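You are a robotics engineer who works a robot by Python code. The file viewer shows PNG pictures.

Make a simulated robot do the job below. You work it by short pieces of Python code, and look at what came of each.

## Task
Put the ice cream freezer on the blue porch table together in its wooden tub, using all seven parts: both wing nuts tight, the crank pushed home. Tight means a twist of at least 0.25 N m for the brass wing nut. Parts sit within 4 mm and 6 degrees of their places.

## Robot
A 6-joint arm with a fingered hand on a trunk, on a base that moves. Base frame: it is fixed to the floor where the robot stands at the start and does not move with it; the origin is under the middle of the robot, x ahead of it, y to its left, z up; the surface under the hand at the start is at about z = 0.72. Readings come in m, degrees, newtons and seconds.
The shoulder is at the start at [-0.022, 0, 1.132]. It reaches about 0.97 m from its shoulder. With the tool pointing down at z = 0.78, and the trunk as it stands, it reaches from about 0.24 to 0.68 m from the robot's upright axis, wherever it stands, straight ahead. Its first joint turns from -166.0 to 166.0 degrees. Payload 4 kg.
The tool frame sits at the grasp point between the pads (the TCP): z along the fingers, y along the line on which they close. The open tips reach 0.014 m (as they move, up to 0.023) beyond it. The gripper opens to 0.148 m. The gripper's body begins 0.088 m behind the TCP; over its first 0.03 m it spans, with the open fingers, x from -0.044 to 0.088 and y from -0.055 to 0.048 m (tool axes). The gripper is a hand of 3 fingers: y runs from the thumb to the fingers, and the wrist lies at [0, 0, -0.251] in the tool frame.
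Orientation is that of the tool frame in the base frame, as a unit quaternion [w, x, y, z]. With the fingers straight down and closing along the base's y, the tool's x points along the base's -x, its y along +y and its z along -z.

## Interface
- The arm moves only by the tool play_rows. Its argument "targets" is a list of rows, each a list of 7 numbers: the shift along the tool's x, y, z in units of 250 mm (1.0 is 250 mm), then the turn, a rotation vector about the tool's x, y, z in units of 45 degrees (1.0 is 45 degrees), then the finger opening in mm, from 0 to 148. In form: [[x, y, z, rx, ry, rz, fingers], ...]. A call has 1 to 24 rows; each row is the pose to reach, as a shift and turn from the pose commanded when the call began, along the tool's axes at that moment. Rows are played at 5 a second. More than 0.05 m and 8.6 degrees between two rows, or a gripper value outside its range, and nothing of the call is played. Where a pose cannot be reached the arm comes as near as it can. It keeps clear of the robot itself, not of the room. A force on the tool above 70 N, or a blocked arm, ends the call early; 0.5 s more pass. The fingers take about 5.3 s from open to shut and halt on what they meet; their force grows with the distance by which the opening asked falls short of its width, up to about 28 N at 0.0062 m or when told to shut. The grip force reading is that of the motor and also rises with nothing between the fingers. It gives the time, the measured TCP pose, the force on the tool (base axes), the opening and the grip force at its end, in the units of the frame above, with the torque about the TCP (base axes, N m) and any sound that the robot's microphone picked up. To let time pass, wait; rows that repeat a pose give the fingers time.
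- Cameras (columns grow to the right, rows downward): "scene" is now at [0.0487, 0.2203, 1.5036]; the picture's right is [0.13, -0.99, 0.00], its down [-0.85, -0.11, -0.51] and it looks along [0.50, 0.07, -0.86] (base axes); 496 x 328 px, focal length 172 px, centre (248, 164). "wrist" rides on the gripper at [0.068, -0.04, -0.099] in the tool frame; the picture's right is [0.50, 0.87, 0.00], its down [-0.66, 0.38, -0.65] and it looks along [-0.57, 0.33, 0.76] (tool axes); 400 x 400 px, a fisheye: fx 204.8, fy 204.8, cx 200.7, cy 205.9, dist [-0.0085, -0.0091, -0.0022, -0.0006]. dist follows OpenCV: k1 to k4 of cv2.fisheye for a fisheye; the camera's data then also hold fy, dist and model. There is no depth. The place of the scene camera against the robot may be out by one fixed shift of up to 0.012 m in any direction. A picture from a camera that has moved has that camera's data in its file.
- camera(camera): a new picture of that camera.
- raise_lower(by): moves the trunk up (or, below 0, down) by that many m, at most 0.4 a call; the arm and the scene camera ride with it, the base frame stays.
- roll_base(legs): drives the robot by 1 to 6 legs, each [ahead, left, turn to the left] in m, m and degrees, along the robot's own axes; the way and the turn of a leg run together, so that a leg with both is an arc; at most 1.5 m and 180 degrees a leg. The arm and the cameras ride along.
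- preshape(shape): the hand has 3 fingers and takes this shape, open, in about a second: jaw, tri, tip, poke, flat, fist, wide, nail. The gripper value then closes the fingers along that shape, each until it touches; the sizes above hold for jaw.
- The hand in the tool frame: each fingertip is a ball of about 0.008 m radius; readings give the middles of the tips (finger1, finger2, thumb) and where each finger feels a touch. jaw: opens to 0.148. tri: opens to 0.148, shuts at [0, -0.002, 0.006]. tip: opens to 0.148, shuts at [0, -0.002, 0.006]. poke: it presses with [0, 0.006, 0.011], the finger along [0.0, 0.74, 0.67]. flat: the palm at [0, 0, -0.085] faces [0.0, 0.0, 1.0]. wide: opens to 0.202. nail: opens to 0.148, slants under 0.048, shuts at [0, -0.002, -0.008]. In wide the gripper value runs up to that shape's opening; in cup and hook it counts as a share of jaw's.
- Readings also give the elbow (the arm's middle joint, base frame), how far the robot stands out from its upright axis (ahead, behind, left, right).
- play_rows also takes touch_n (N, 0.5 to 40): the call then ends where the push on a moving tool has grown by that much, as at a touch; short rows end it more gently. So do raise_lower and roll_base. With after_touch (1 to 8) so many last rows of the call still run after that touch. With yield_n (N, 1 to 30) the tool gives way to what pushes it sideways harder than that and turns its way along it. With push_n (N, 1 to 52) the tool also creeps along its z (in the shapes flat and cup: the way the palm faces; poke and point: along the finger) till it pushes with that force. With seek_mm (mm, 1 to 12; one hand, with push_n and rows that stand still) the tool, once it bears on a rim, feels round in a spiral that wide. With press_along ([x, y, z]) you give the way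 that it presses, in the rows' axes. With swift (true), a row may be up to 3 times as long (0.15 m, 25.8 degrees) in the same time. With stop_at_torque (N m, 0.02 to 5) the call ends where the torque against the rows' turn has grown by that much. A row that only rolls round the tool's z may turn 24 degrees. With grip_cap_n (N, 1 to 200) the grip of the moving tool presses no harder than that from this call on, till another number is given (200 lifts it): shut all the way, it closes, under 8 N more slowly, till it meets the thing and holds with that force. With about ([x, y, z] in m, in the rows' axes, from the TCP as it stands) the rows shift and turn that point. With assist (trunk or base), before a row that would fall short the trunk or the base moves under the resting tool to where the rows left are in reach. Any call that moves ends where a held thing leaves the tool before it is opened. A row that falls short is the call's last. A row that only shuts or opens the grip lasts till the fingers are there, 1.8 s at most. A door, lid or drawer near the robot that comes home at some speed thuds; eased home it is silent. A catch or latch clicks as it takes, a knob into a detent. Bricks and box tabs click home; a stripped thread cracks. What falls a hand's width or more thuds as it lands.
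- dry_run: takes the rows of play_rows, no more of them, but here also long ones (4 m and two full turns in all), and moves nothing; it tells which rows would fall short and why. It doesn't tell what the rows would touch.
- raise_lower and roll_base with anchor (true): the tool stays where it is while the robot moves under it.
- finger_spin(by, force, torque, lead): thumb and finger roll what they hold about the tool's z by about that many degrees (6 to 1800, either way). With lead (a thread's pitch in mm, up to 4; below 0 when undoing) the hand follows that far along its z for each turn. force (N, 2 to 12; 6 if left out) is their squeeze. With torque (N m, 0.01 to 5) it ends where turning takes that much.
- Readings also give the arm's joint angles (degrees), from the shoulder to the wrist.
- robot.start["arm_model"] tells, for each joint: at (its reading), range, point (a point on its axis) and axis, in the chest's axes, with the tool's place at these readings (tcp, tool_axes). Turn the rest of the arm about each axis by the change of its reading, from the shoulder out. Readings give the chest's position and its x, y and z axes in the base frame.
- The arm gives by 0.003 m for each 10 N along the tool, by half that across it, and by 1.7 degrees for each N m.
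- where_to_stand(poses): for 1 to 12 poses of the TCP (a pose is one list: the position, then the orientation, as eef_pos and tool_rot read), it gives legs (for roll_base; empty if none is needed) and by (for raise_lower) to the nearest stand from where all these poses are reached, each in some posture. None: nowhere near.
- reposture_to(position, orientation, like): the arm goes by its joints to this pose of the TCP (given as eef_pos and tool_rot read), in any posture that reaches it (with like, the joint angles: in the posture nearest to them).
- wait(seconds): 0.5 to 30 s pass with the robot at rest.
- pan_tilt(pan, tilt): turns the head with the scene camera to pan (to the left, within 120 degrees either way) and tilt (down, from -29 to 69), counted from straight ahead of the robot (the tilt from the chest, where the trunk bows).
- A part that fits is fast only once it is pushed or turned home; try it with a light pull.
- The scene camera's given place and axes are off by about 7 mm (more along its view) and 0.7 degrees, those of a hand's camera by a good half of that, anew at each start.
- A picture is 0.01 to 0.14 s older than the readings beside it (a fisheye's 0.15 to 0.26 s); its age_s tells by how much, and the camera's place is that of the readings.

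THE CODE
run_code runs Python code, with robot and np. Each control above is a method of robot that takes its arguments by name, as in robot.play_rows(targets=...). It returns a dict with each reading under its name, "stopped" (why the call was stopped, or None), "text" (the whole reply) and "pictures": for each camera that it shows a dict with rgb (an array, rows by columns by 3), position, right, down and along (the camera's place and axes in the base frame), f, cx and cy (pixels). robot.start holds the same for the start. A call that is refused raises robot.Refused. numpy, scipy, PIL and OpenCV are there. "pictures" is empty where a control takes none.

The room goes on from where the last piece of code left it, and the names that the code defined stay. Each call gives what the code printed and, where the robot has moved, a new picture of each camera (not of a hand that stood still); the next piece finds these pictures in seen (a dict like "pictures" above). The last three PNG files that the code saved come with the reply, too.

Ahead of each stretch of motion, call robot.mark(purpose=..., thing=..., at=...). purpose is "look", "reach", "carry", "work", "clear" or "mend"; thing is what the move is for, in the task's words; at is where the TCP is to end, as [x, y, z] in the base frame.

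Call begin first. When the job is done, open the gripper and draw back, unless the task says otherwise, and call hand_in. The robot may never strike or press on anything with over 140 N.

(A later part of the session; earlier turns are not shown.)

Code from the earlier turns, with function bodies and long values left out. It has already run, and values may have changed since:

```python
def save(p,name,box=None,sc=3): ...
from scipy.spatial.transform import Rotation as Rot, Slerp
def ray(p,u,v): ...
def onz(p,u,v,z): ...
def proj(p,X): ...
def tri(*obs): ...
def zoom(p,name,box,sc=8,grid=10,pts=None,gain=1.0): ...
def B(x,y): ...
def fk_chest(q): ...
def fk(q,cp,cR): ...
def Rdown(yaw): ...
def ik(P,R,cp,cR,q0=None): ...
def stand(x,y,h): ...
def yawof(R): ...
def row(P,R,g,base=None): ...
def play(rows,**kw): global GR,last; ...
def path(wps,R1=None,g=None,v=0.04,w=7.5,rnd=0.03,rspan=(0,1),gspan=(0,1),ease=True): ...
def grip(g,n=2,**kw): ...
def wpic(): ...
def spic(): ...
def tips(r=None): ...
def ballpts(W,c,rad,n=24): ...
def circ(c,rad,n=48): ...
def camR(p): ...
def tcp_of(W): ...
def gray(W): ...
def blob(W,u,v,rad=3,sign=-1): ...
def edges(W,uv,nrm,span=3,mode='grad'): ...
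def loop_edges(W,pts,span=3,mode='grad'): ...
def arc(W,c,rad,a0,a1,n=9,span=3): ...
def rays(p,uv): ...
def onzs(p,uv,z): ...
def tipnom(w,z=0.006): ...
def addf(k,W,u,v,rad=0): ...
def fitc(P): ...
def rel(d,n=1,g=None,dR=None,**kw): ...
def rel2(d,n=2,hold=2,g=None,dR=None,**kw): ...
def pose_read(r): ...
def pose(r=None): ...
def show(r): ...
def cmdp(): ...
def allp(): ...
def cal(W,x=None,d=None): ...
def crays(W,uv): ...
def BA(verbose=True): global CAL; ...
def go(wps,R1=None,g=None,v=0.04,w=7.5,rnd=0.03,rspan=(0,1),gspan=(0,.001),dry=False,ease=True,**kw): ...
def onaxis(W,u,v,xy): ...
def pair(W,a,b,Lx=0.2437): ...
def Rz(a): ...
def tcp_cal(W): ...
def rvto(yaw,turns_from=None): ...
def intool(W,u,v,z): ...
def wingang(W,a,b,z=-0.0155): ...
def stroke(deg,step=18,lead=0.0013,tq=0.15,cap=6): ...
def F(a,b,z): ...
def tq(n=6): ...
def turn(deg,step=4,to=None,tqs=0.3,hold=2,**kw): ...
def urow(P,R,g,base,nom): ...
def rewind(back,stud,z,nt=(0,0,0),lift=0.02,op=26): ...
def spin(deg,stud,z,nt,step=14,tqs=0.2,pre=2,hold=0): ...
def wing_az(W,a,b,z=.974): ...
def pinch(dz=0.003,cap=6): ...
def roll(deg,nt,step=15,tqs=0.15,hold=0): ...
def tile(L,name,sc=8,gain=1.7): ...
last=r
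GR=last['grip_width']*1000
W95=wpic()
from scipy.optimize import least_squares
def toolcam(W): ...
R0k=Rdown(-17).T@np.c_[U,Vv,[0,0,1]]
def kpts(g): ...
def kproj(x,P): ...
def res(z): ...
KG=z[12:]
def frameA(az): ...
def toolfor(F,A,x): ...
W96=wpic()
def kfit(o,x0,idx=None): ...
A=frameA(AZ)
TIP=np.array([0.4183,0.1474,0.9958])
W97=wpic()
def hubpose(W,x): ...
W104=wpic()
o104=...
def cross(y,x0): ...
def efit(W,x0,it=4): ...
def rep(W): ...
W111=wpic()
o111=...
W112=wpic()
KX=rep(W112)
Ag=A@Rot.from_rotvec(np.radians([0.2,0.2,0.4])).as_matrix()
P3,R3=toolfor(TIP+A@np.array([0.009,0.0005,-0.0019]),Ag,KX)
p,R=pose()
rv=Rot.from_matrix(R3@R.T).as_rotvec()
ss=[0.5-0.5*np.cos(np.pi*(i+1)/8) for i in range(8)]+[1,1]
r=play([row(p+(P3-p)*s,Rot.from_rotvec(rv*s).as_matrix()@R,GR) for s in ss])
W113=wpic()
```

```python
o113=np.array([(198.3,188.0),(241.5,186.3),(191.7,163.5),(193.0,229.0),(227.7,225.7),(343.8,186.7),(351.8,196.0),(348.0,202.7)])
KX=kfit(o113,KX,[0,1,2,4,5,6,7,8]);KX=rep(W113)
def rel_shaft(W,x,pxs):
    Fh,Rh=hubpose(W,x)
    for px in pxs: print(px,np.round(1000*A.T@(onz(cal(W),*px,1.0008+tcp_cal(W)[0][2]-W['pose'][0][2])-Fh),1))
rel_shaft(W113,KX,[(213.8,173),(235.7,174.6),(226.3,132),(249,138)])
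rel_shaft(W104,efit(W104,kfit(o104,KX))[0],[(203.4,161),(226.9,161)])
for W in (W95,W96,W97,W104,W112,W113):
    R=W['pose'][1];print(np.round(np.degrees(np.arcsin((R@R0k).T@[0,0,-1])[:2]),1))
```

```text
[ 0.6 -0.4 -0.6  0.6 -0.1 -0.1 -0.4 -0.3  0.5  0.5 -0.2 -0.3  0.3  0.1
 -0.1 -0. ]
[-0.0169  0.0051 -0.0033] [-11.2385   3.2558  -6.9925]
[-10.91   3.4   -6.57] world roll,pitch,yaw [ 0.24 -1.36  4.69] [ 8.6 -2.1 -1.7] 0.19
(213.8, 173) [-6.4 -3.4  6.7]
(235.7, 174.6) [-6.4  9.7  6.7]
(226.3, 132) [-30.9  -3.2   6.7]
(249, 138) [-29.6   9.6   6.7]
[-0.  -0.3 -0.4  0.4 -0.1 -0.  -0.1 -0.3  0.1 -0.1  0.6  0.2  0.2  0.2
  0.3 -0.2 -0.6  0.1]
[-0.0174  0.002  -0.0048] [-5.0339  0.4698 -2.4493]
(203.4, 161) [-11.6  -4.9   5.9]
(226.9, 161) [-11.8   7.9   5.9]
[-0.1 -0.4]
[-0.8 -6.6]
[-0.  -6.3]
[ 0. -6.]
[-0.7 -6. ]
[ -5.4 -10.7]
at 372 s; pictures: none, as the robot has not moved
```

```python
p,R=pose();dR=Rot.from_rotvec(A@np.radians([0,0.7,-3.7])).as_matrix()
Fh=p+R@R0k@KX[:3];Fn=Fh+A@np.array([-0.003,0.0027,0.0001])
R4=dR@R;P4=Fn-R4@R0k@KX[:3];rv=Rot.from_matrix(dR).as_rotvec()
ss=[0.5-0.5*np.cos(np.pi*(i+1)/6) for i in range(6)]
r=play([row(p+(P4-p)*s,Rot.from_rotvec(rv*s).as_matrix()@R,GR) for s in ss])
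W114=wpic();x=rep(W114)
tile([(W113,(180,110,250,235)),(W114,(180,110,250,235))],'a.png',8,gain=1.9)
tile([(W114,(180,155,250,235)),(W114,(320,175,380,235))],'b.png',10,gain=2)
```

```text
t 373.8 p [0.4156 0.1678 0.9981] ypr [83.11  1.46 11.71] F [-1.1, 0.6, -1.9] T [-0.01, -0.16, 0.01] w 0.0305 gf 27.9 q [-0.4, 28.1, 0.0, 90.6, 3.4, 65.5, -159.0] {'stopped': None, 'touch': [[0.0152, 0.0085, 0.0051], [-0.0119, 0.008, 0.004], [0.0018, -0.012, 0.0031]], "joints allow a turn about the tool's z of": [330.0, -10.0]}
[-10.55   3.54  -5.7 ] world roll,pitch,yaw [ 0.58 -0.46  1.91] [ 3.5 -0.5 -1.5] 0.2
at 374 s; pictures: scene, wrist, a.png, b.png
```

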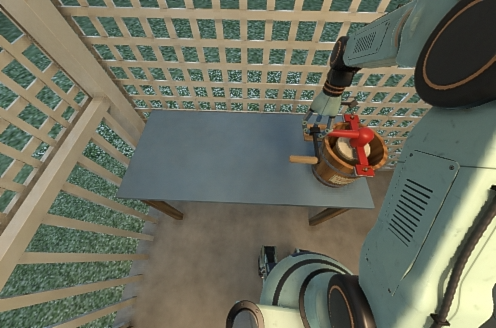

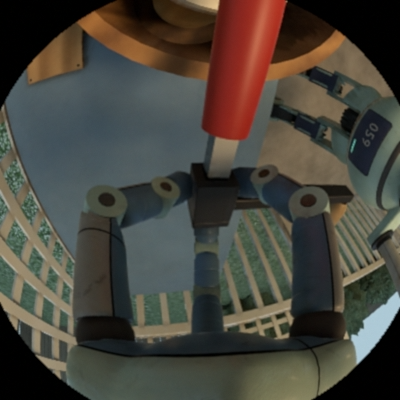

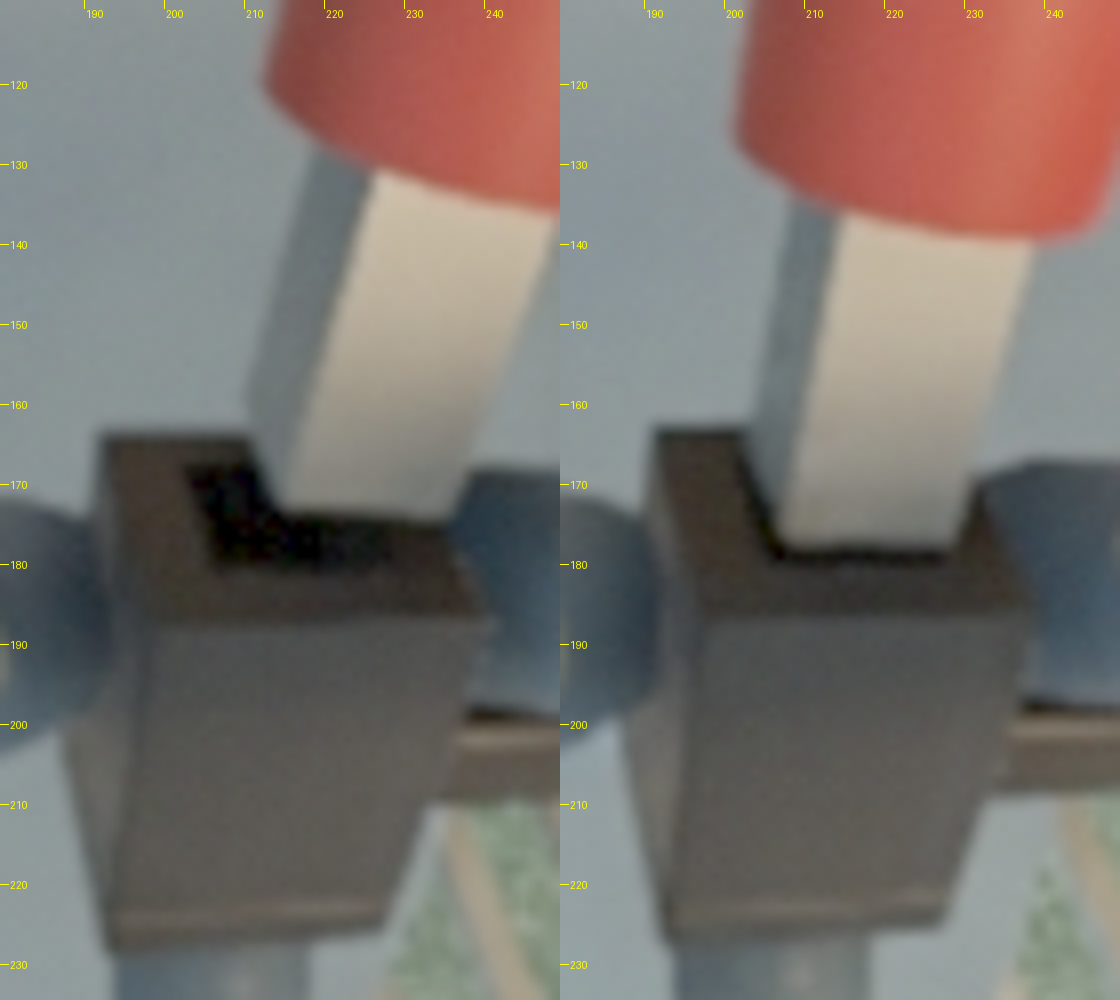

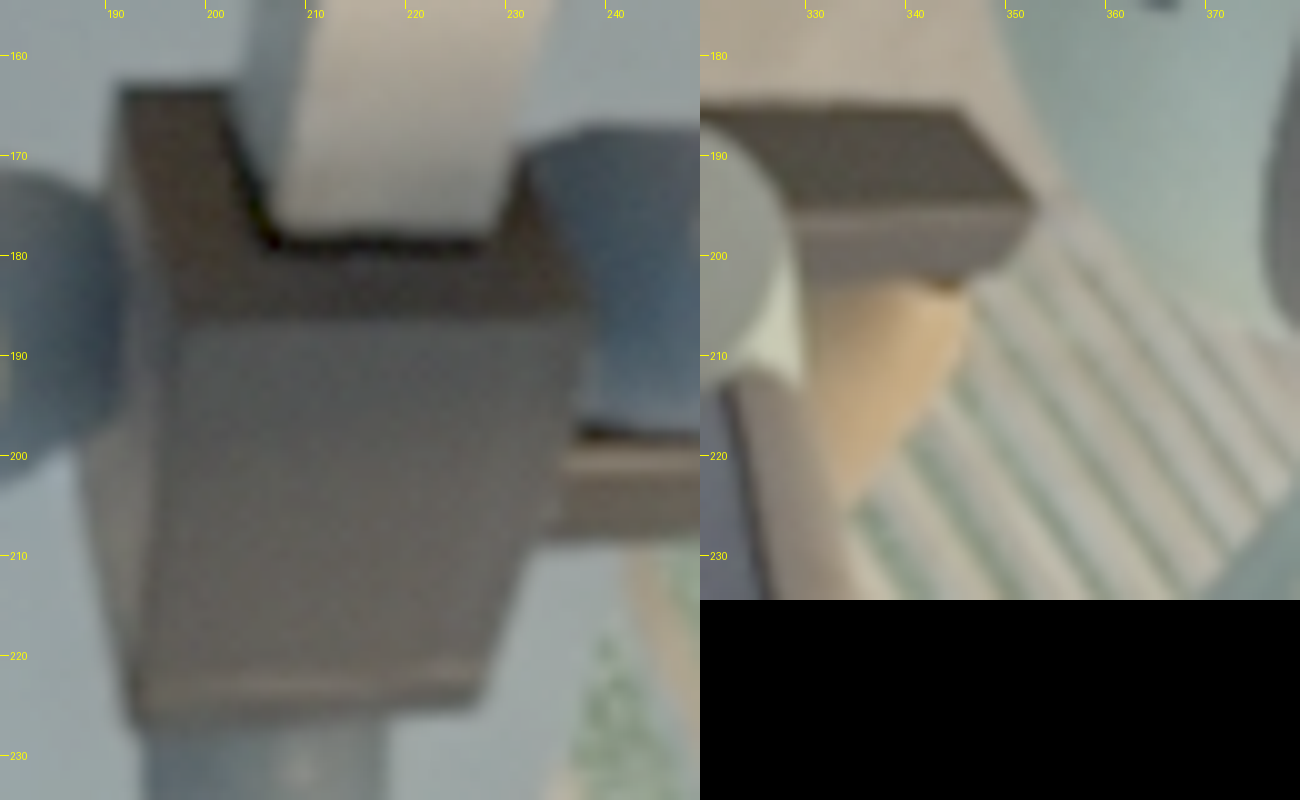

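```python
KX=x;p,R=pose()
robot.mark(purpose="work",thing="crank",at=[float(v) for v in p-0.027*A[:,0]])
Rn=Rot.from_rotvec(A@np.radians([-0.3,0.3,-1.0])).as_matrix()@R
cor=A@np.array([0,0.0003,0])
rows=[row(p+cor-k*A[:,0],Rn,GR) for k in (0.0015,0.004,0.007,0.011,0.015,0.019,0.022,0.0235,0.0235,0.0235,0.0235)]
C114=cmdp()
r=play(rows,touch_n=7)
W115=wpic();print(A.T@(cmdp()-C114),A.T@np.array(r.get('mean force',r['wrist_force'])),A.T@np.array(r['ft_torque']));x=rep(W115)
tile([(W115,(180,150,250,235)),(W115,(320,175,380,235))],'b.png',10,gain=2)
```

```text
t 376.5 p [0.4207 0.1447 0.998 ] ypr [82.24  1.4  11.16] F [0.2, -0.6, -2.2] T [0.0, -0.22, -0.03] w 0.0305 gf 27.7 q [2.2, 27.7, 0.0, 91.3, 3.3, 64.8, -160.6] {'stopped': None, 'mean force': [0.45, 0.17, -2.57], 'touch': [[0.0147, 0.0099, 0.004], [-0.0124, 0.0074, 0.0038], [0.0026, -0.0126, 0.003]], "joints allow a turn about the tool's z of": [330.0, -10.0]}
[-0.0235  0.0007  0.0001] [ 0.0452 -0.4789 -2.57  ] [-0.2122  0.0581 -0.03  ]
[-10.17   3.66  -6.4 ] world roll,pitch,yaw [ 0.44 -0.09  0.39] [-20.2   1.1  -1.6] 0.16
at 376 s; pictures: scene, wrist, b.png
```

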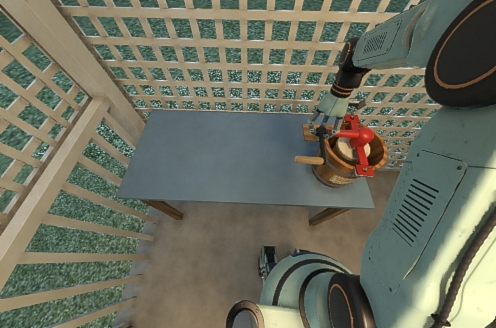

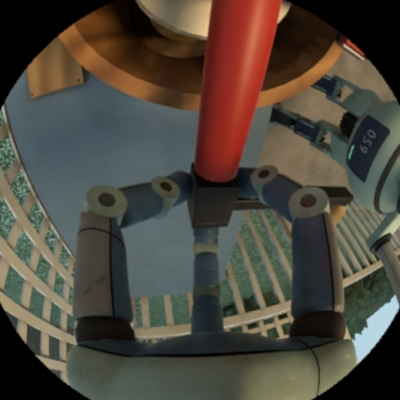

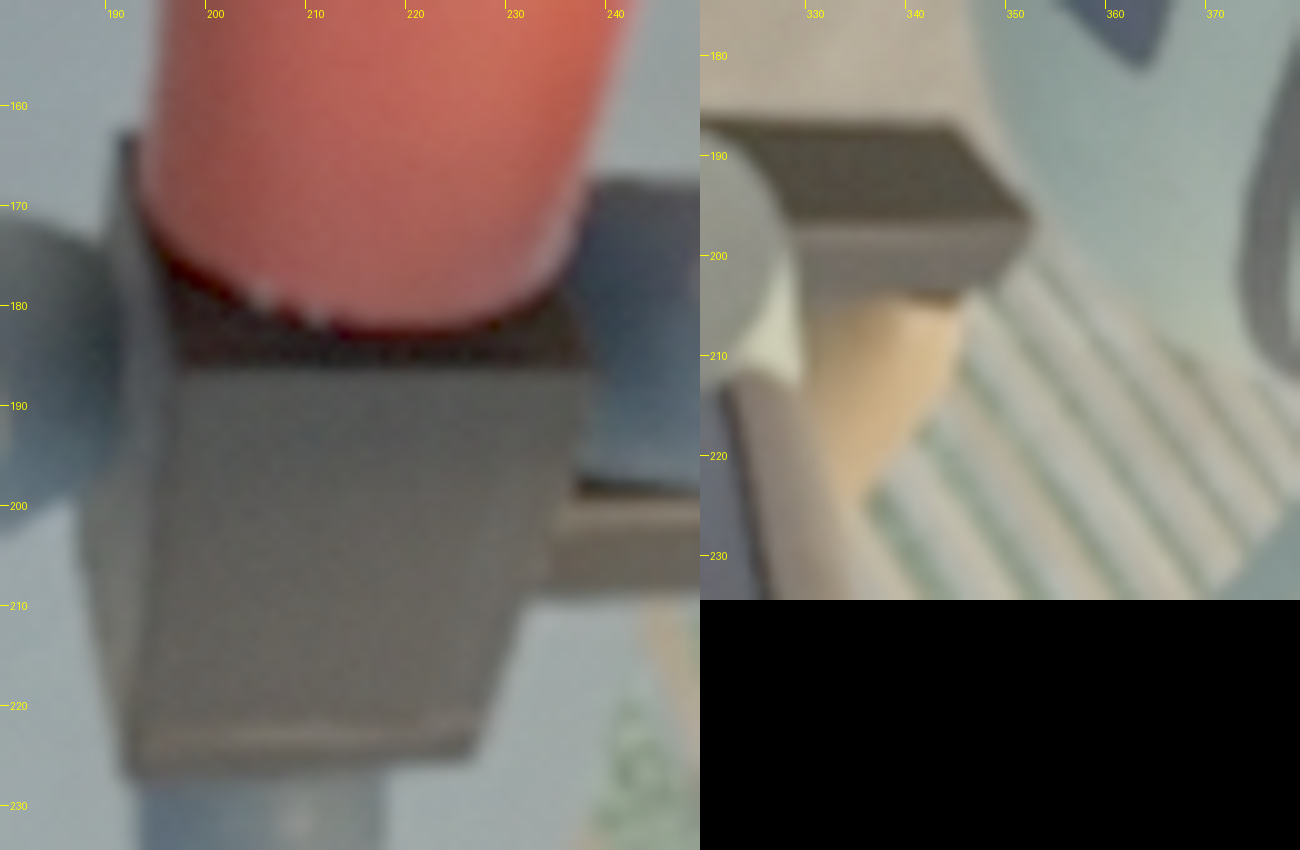

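```python
KX=x;p,R=pose()
rows=[row(p+A@np.array([-k,-0.0003,-0.0002]),R,GR) for k in (0.002,0.004,0.006,0.008,0.010,0.0115,0.0115,0.0115,0.0115,0.0115)]
r=play(rows)
W116=wpic();print(A.T@(cmdp()-C114),A.T@np.array(r.get('mean force',r['wrist_force'])),A.T@np.array(r['ft_torque']));x=rep(W116)
print(r['text'])
tile([(W116,(180,150,250,235)),(W116,(320,175,380,235))],'b.png',10,gain=2)
```

```text
t 379.0 p [0.4229 0.1403 0.9979] ypr [82.41  1.12 11.27] F [-1.6, 14.1, -2.6] T [0.11, -0.18, 0.09] w 0.0302 gf 27.6 q [3.0, 27.8, 0.0, 91.1, 3.6, 64.9, -161.8] {'stopped': None, 'mean force': [-2.26, 13.88, -2.81], 'touch': [[0.0147, 0.0113, 0.0042], [-0.0132, 0.0077, 0.004], [0.002, -0.0122, 0.0036]], "joints allow a turn about the tool's z of": [330.0, -10.0]}
[-0.0345  0.0004  0.0001] [13.9844 -1.4827 -2.81  ] [-0.2026 -0.0586  0.09  ]
[-9.84  3.77 -6.73] world roll,pitch,yaw [ 0.76 -0.22  0.26] [-23.2   0.6  -1.5] 0.18
t: 379.0
eef_pos: [0.4231, 0.1409, 0.9978]
tool_rot: [-0.072, -0.655, 0.749, 0.068]
wrist_force: [-1.6, 14.1, -2.6]
mean force: [-2.26, 13.88, -2.81]
ft_torque: [0.11, -0.18, 0.09]
grip_width: 0.0302
grip_force: 27.6
shape: jaw
fingertips: [[0.0171, 0.0126, 0.0055], [-0.017, 0.0099, 0.0054], [0.0008, -0.0159, 0.0018]]
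touch: [[0.0147, 0.0113, 0.0042], [-0.0132, 0.0077, 0.004], [0.002, -0.0122, 0.0036]]
joint angles: [3.0, 27.8, 0.0, 91.1, 3.6, 64.9, -161.8]
elbow: [0.1787, 0.0754, 1.4165]
joints allow a turn about the tool's z of: [330.0, -10.0]
trunk travel left (down, up): [-0.281, 0.036]
robot x, y, heading: [-0.0386, 0.0248, 15.3]
stands out: [0.574, 0.273, 0.338, 0.26]
chest position: [-0.091, 0.0135, 1.1365]
chest axes: [[0.9569, 0.2619, -0.1255], [-0.2642, 0.9645, -0.0015], [0.1207, 0.0346, 0.9921]]
head pan, tilt: [5.0, 62.0]
at 379 s; pictures: scene, wrist, b.png
```

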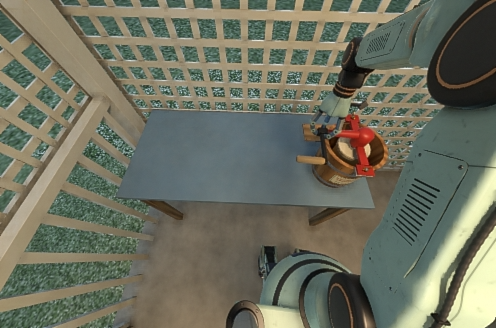

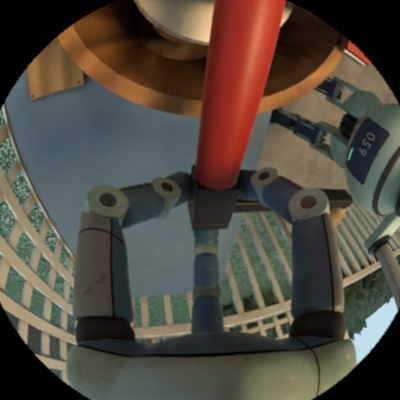

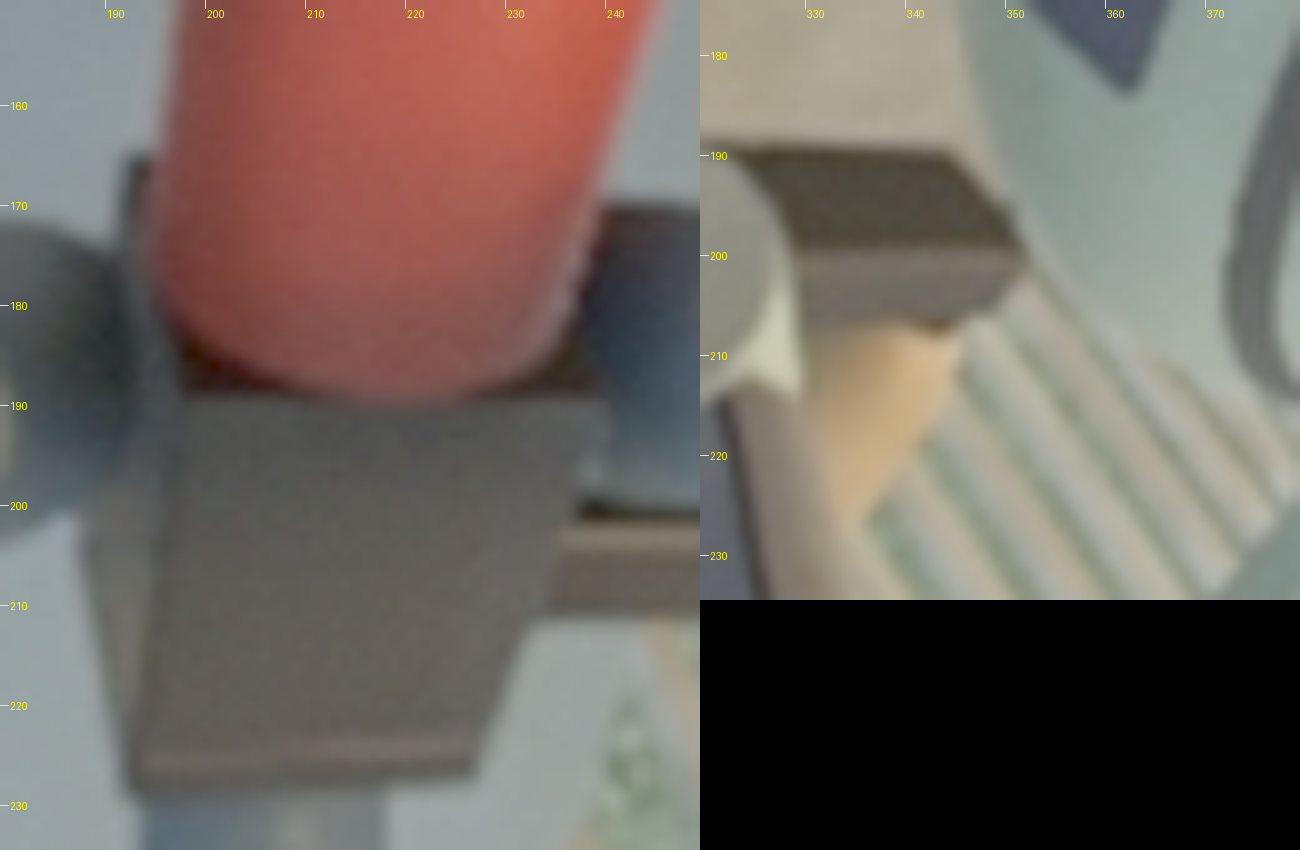

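```python
KX=x;S116=spic()
r=rel2(A@np.array([-0.006,-0.0005,-0.0003]),n=3,hold=3)
W117=wpic();print(A.T@(cmdp()-C114),A.T@np.array(r.get('mean force',r['wrist_force'])),A.T@np.array(r['ft_torque']));x=rep(W117)
tile([(W117,(180,150,250,235)),(W117,(320,175,380,235))],'a.png',10,gain=2)
tile([(W116,(20,0,200,130)),(W117,(20,0,200,130))],'c.png',4,gain=1.5)
S117=spic();tile([(S116,(300,100,395,195)),(S117,(300,100,395,195))],'b.png',7,gain=1.3)
```

```text
t 380.5 p [0.4241 0.1374 0.9987] ypr [82.59  1.04 11.28] F [-4.7, 23.2, 2.2] T [0.19, -0.13, 0.14] w 0.0304 gf 27.7 q [3.5, 27.9, 0.0, 90.8, 3.7, 65.2, -162.6] {'stopped': None, 'mean force': [-4.55, 22.28, 1.56], 'touch': [[0.0133, 0.0123, 0.003], [-0.0138, 0.0091, 0.0037], [0.0025, -0.0111, 0.0036]], "joints allow a turn about the tool's z of": [330.0, -10.0]}
[-0.0409 -0.0005 -0.0006] [22.691  -1.4904  1.56  ] [-0.1755 -0.149   0.14  ]
[-10.6    3.88  -7.28] world roll,pitch,yaw [-0.02 -0.19 -0.13] [-25.2   1.1  -0.5] 0.14
at 381 s; pictures: scene, wrist, a.png, c.png, b.png
```

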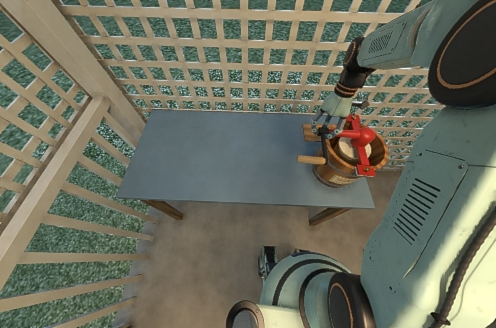

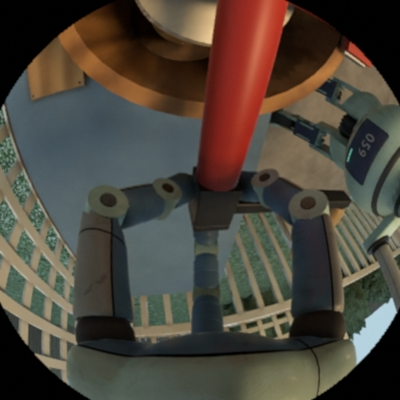

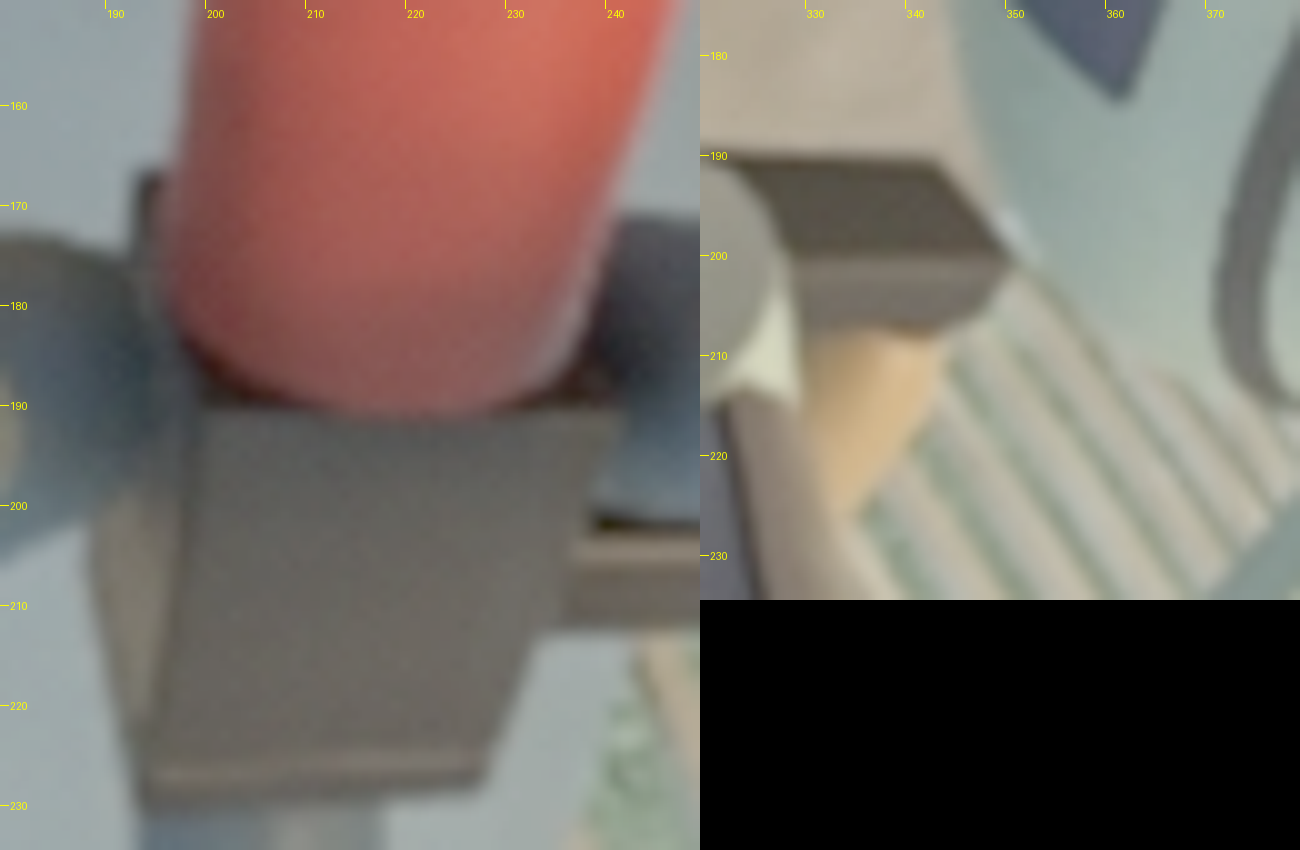

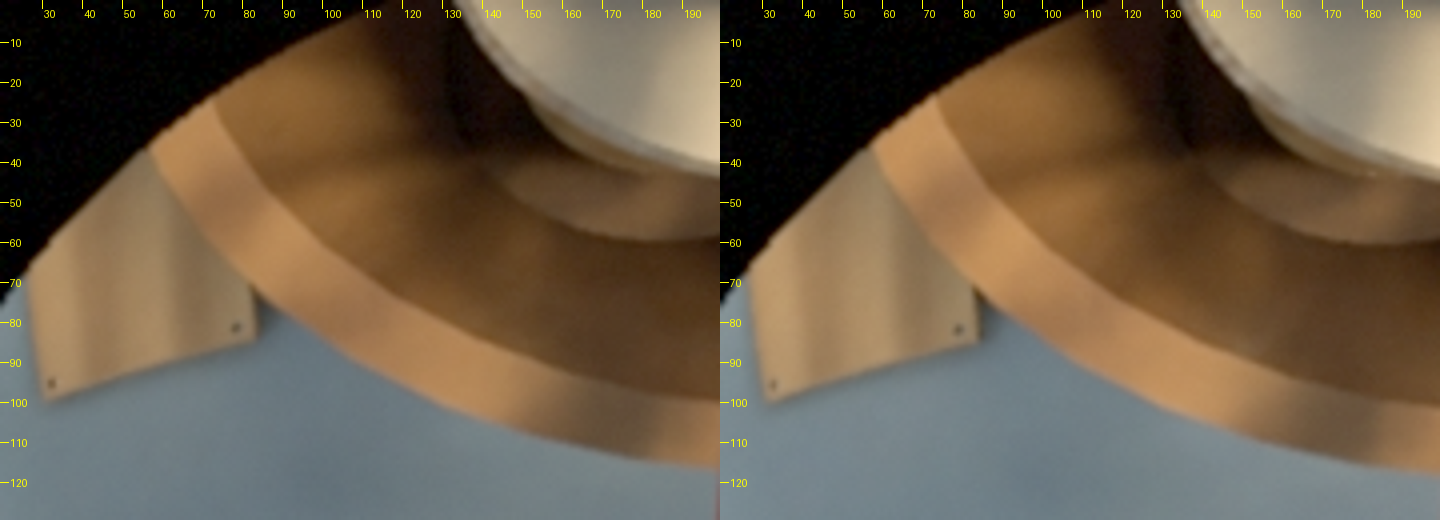

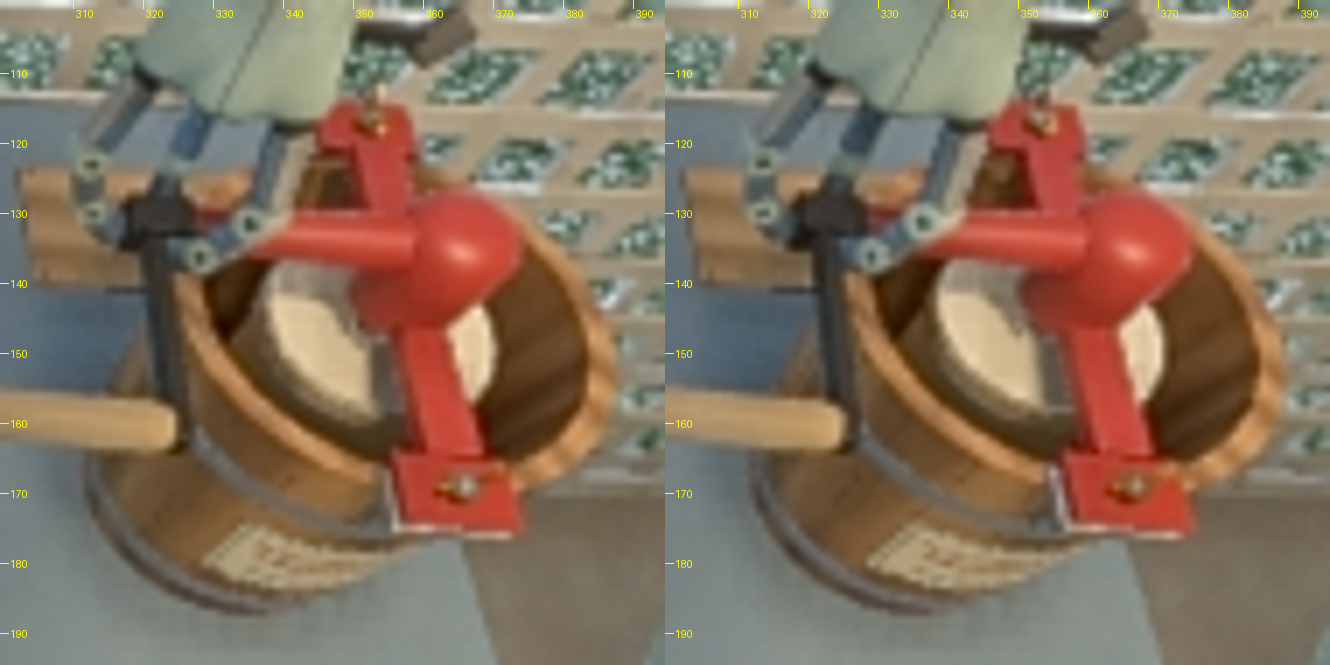

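```python
KX=x
robot.mark(purpose="clear",thing="crank",at=[0.40,0.20,1.10])
r=rel2(A@np.array([0.0122,0.0008,0.0003]),n=6,hold=2)
W118=wpic();print(A.T@(cmdp()-C114),A.T@np.array(r.get('mean force',r['wrist_force'])),A.T@np.array(r['ft_torque']));KX=rep(W118)
r=grip(56,1)
W119=wpic();x=rep(W119)
tile([(W118,(180,150,250,235)),(W118,(320,175,380,235))],'a.png',10,gain=2)
tile([(W119,(180,150,250,235)),(W119,(320,175,380,235))],'b.png',10,gain=2)
S119=spic();tile([(S116,(290,100,385,195)),(S119,(290,100,385,195))],'c.png',7,gain=1.3)
```

```text
t 382.4 p [0.4224 0.1415 0.998 ] ypr [82.43  1.35 11.27] F [0.6, 3.3, -2.5] T [0.0, -0.16, 0.09] w 0.0306 gf 27.9 q [2.6, 27.9, 0.0, 91.1, 3.3, 64.9, -161.3] {'stopped': None, 'mean force': [0.36, 4.07, -2.99], 'touch': [[0.0141, 0.0107, 0.0052], [-0.0132, 0.0072, 0.0038], [0.0023, -0.012, 0.0028]], "joints allow a turn about the tool's z of": [330.0, -10.0]}
[-0.0289  0.0011 -0.0005] [ 3.8308 -1.4212 -2.99  ] [-0.1543  0.0422  0.09  ]
[-10.97   3.99  -7.93] world roll,pitch,yaw [-0.26  0.24 -0.94] [-22.7   1.3  -1.3] 0.15
t 383.7 p [0.4221 0.1401 0.9982] ypr [82.27  1.48 11.55] F [0.0, 0.5, -0.2] T [0.0, -0.02, 0.0] w 0.0565 gf 0.1 q [2.7, 28.0, 0.0, 91.0, 3.3, 65.2, -161.2] {'stopped': None, 'mean force': [0.58, 1.22, -0.11], "joints allow a turn about the tool's z of": [330.0, -10.0]}
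[-9.4   3.86 -8.85] world roll,pitch,yaw [ 1.65  0.3  -1.97] [-25.    2.2  -0.8] 0.66
at 384 s; pictures: scene, wrist, a.png, b.png, c.png
```

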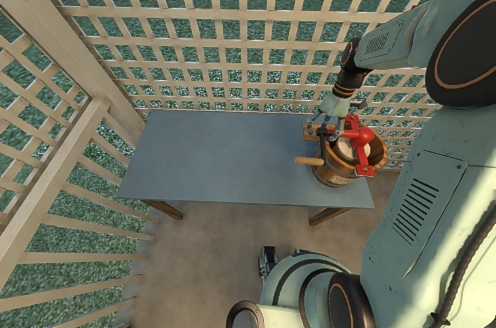

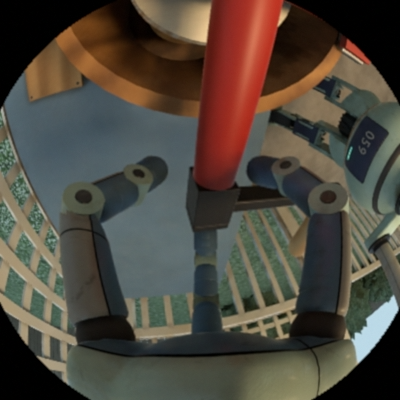

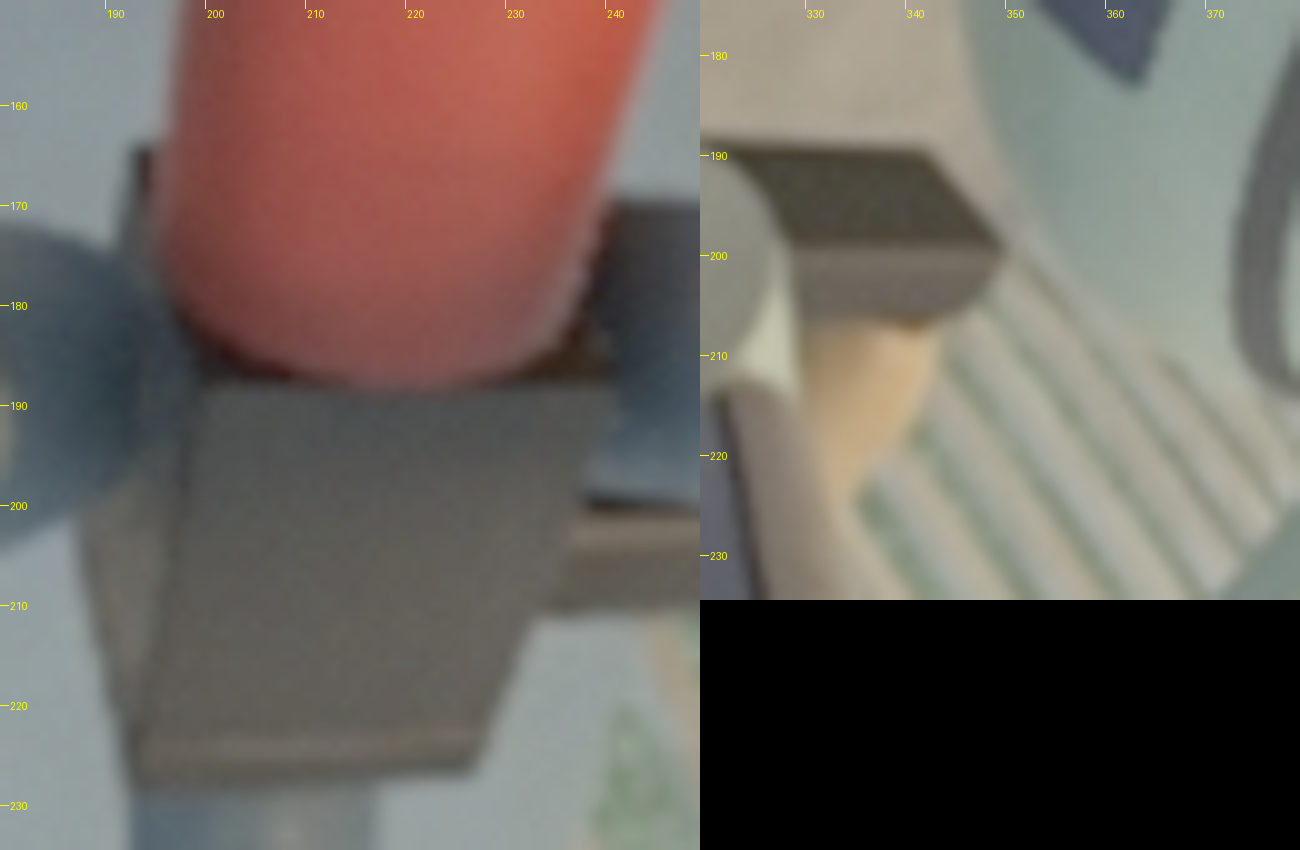

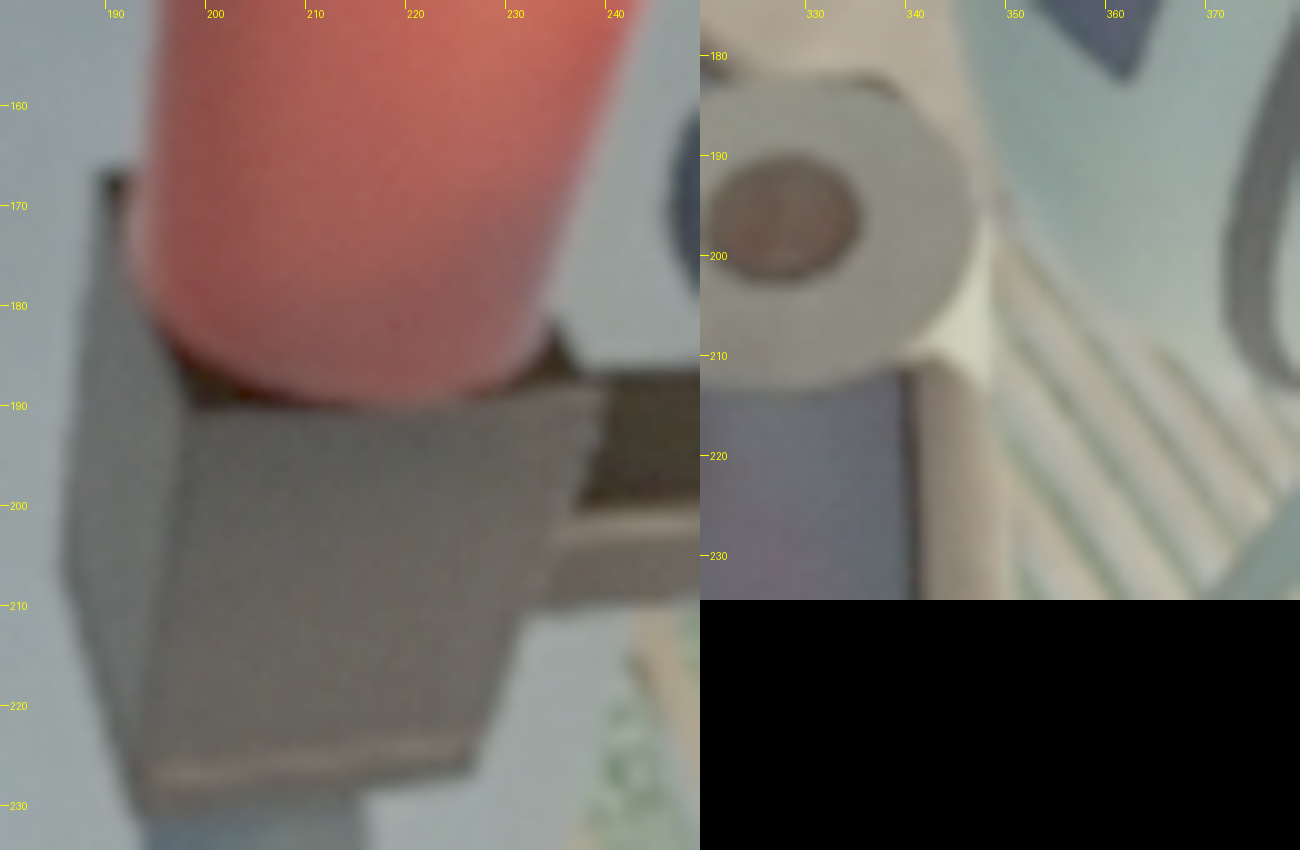

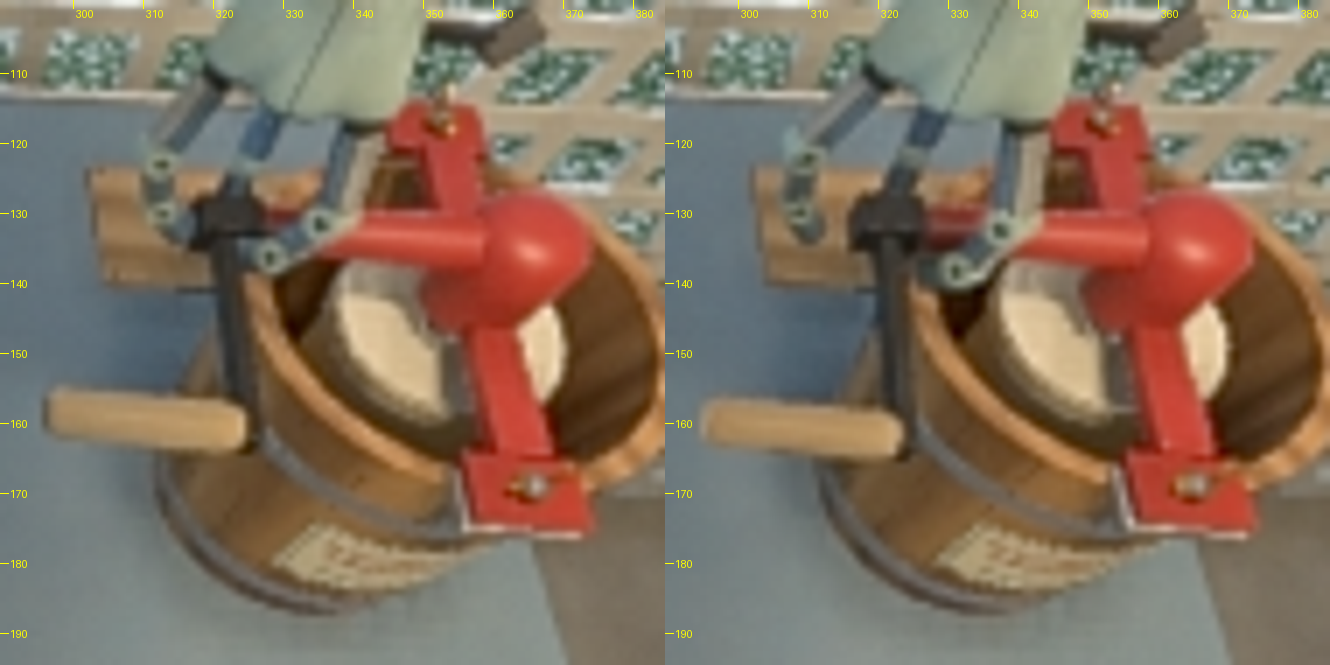

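```python
P=kpts(KG);P=np.vstack([P[[0,1,2,4,5,6]],[KG[0],-.012,-.012]])
o=np.array([(198.5,190.5),(240.3,188.0),(189.2,166.5),(193.3,231.7),(227,227),(338,182),(185.5,206.5)])
s=least_squares(lambda x:(kproj(x,P)-o).ravel(),KX,x_scale=0.01);print(np.round(s.fun,1));x=s.x;K119=x
p,R=W119['pose'];Fh=p+R@R0k@x[:3];Rh=R@R0k@Rot.from_rotvec(x[3:]).as_matrix()
print(np.degrees(x[3:]),np.degrees(Rot.from_matrix(A.T@Rh).as_rotvec()),1000*A.T@(Fh-TIP))
W120=wpic()
zoom(cal(W120),'a.png',(175,150,360,265),7,grid=10,gain=2)
```

```text
[ 0.2  0.1 -0.5 -0.  -0.   0.  -0.3 -0.1  0.8  0.2 -0.1  0.1 -0.1 -0.3]
[-14.6513   2.6708  -6.4966] [-3.5801 -1.395   0.0513] [-23.7451   1.213   -1.0982]
at 384 s; pictures: a.png
```

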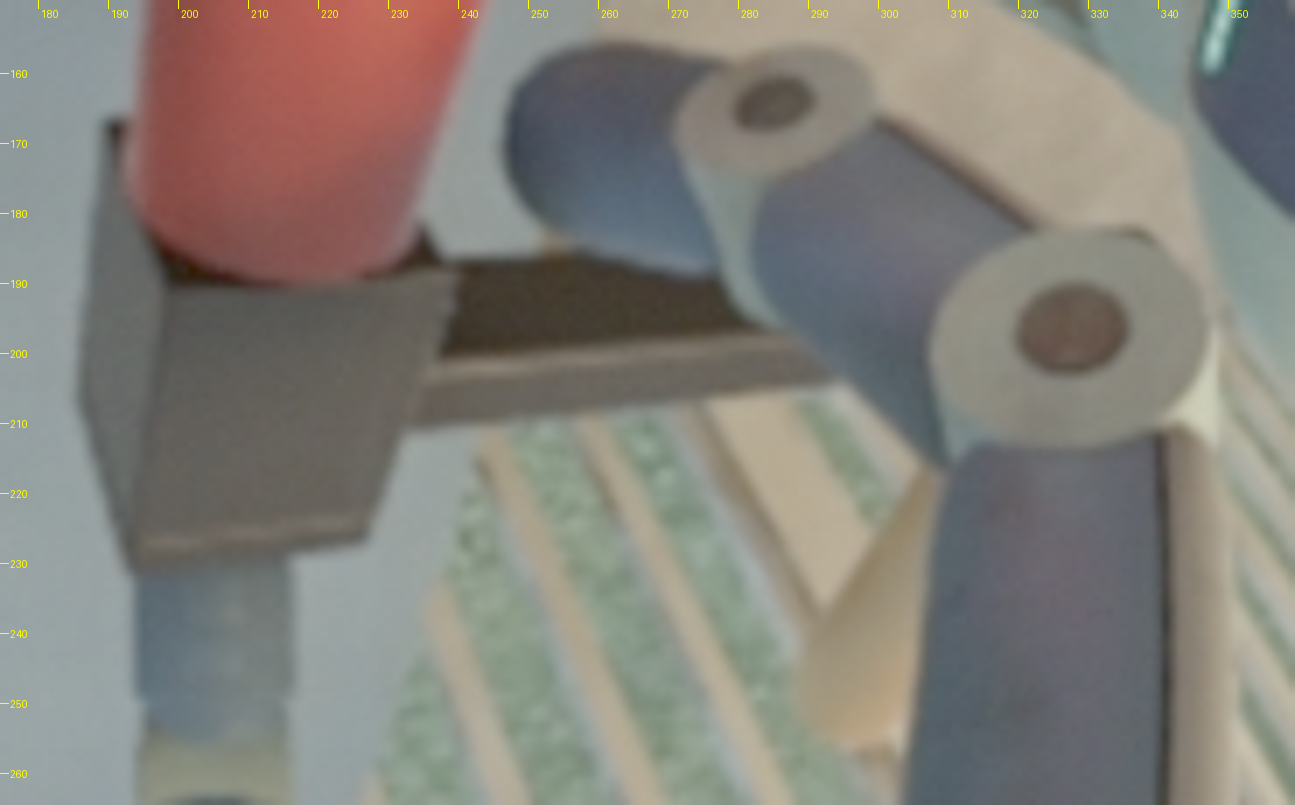

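```python
p,R=pose();c=cmdp()
Pa=c-0.038*R[:,2];Pb=c+0.062*A[:,0]+[0,0,0.048]
robot.mark(purpose="clear",thing="crank",at=[float(v) for v in Pb])
T=go([Pa,Pb],Rdown(76),g=56,v=0.012,w=3,rnd=0.008,rspan=(0.4,1),dry=True)
for t in T: print(np.round(A.T@(t[0]-c),4))
r=go([Pa,Pb],Rdown(76),g=56,v=0.012,w=3,rnd=0.008,rspan=(0.4,1))
W121=wpic();S121=spic()
zoom(cal(W121),'a.png',(150,0,400,200),5,grid=10,gain=1.8)
zoom(cal(W121),'b.png',(170,30,250,120),12,grid=5,gain=2)
zoom(S121,'c.png',(280,100,400,195),9,grid=10,gain=1.3)
```

```text
11 every row is in reach
fingertips at the last pose, as now bent (base frame): [[0.38, 0.174, 1.04], [0.396, 0.235, 1.04], [0.441, 0.191, 1.04]]
[ 0.0001 -0.0003  0.0036]
[-0.0004 -0.0019  0.0111]
[-0.001  -0.0041  0.0217]
[-0.0001 -0.0061  0.0323]
[ 0.0081 -0.0061  0.0385]
[ 0.0188 -0.005   0.0407]
[ 0.0294 -0.0037  0.0425]
[ 0.0401 -0.0025  0.0443]
[ 0.0508 -0.0013  0.0461]
[ 0.0583 -0.0004  0.0474]
[0.062 0.    0.048]
t 386.2 p [0.4042 0.2003 1.0467] ypr [75.97  0.03 -0.16] F [-0.4, -0.2, 0.0] T [-0.01, -0.02, -0.04] w 0.0565 gf 0.1 q [-6.2, 17.6, 0.0, 98.8, -1.1, 56.3, -143.9] {'stopped': None, "joints allow a turn about the tool's z of": [310.0, -20.0]}
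at 386 s; pictures: scene, wrist, a.png, b.png, c.png
```

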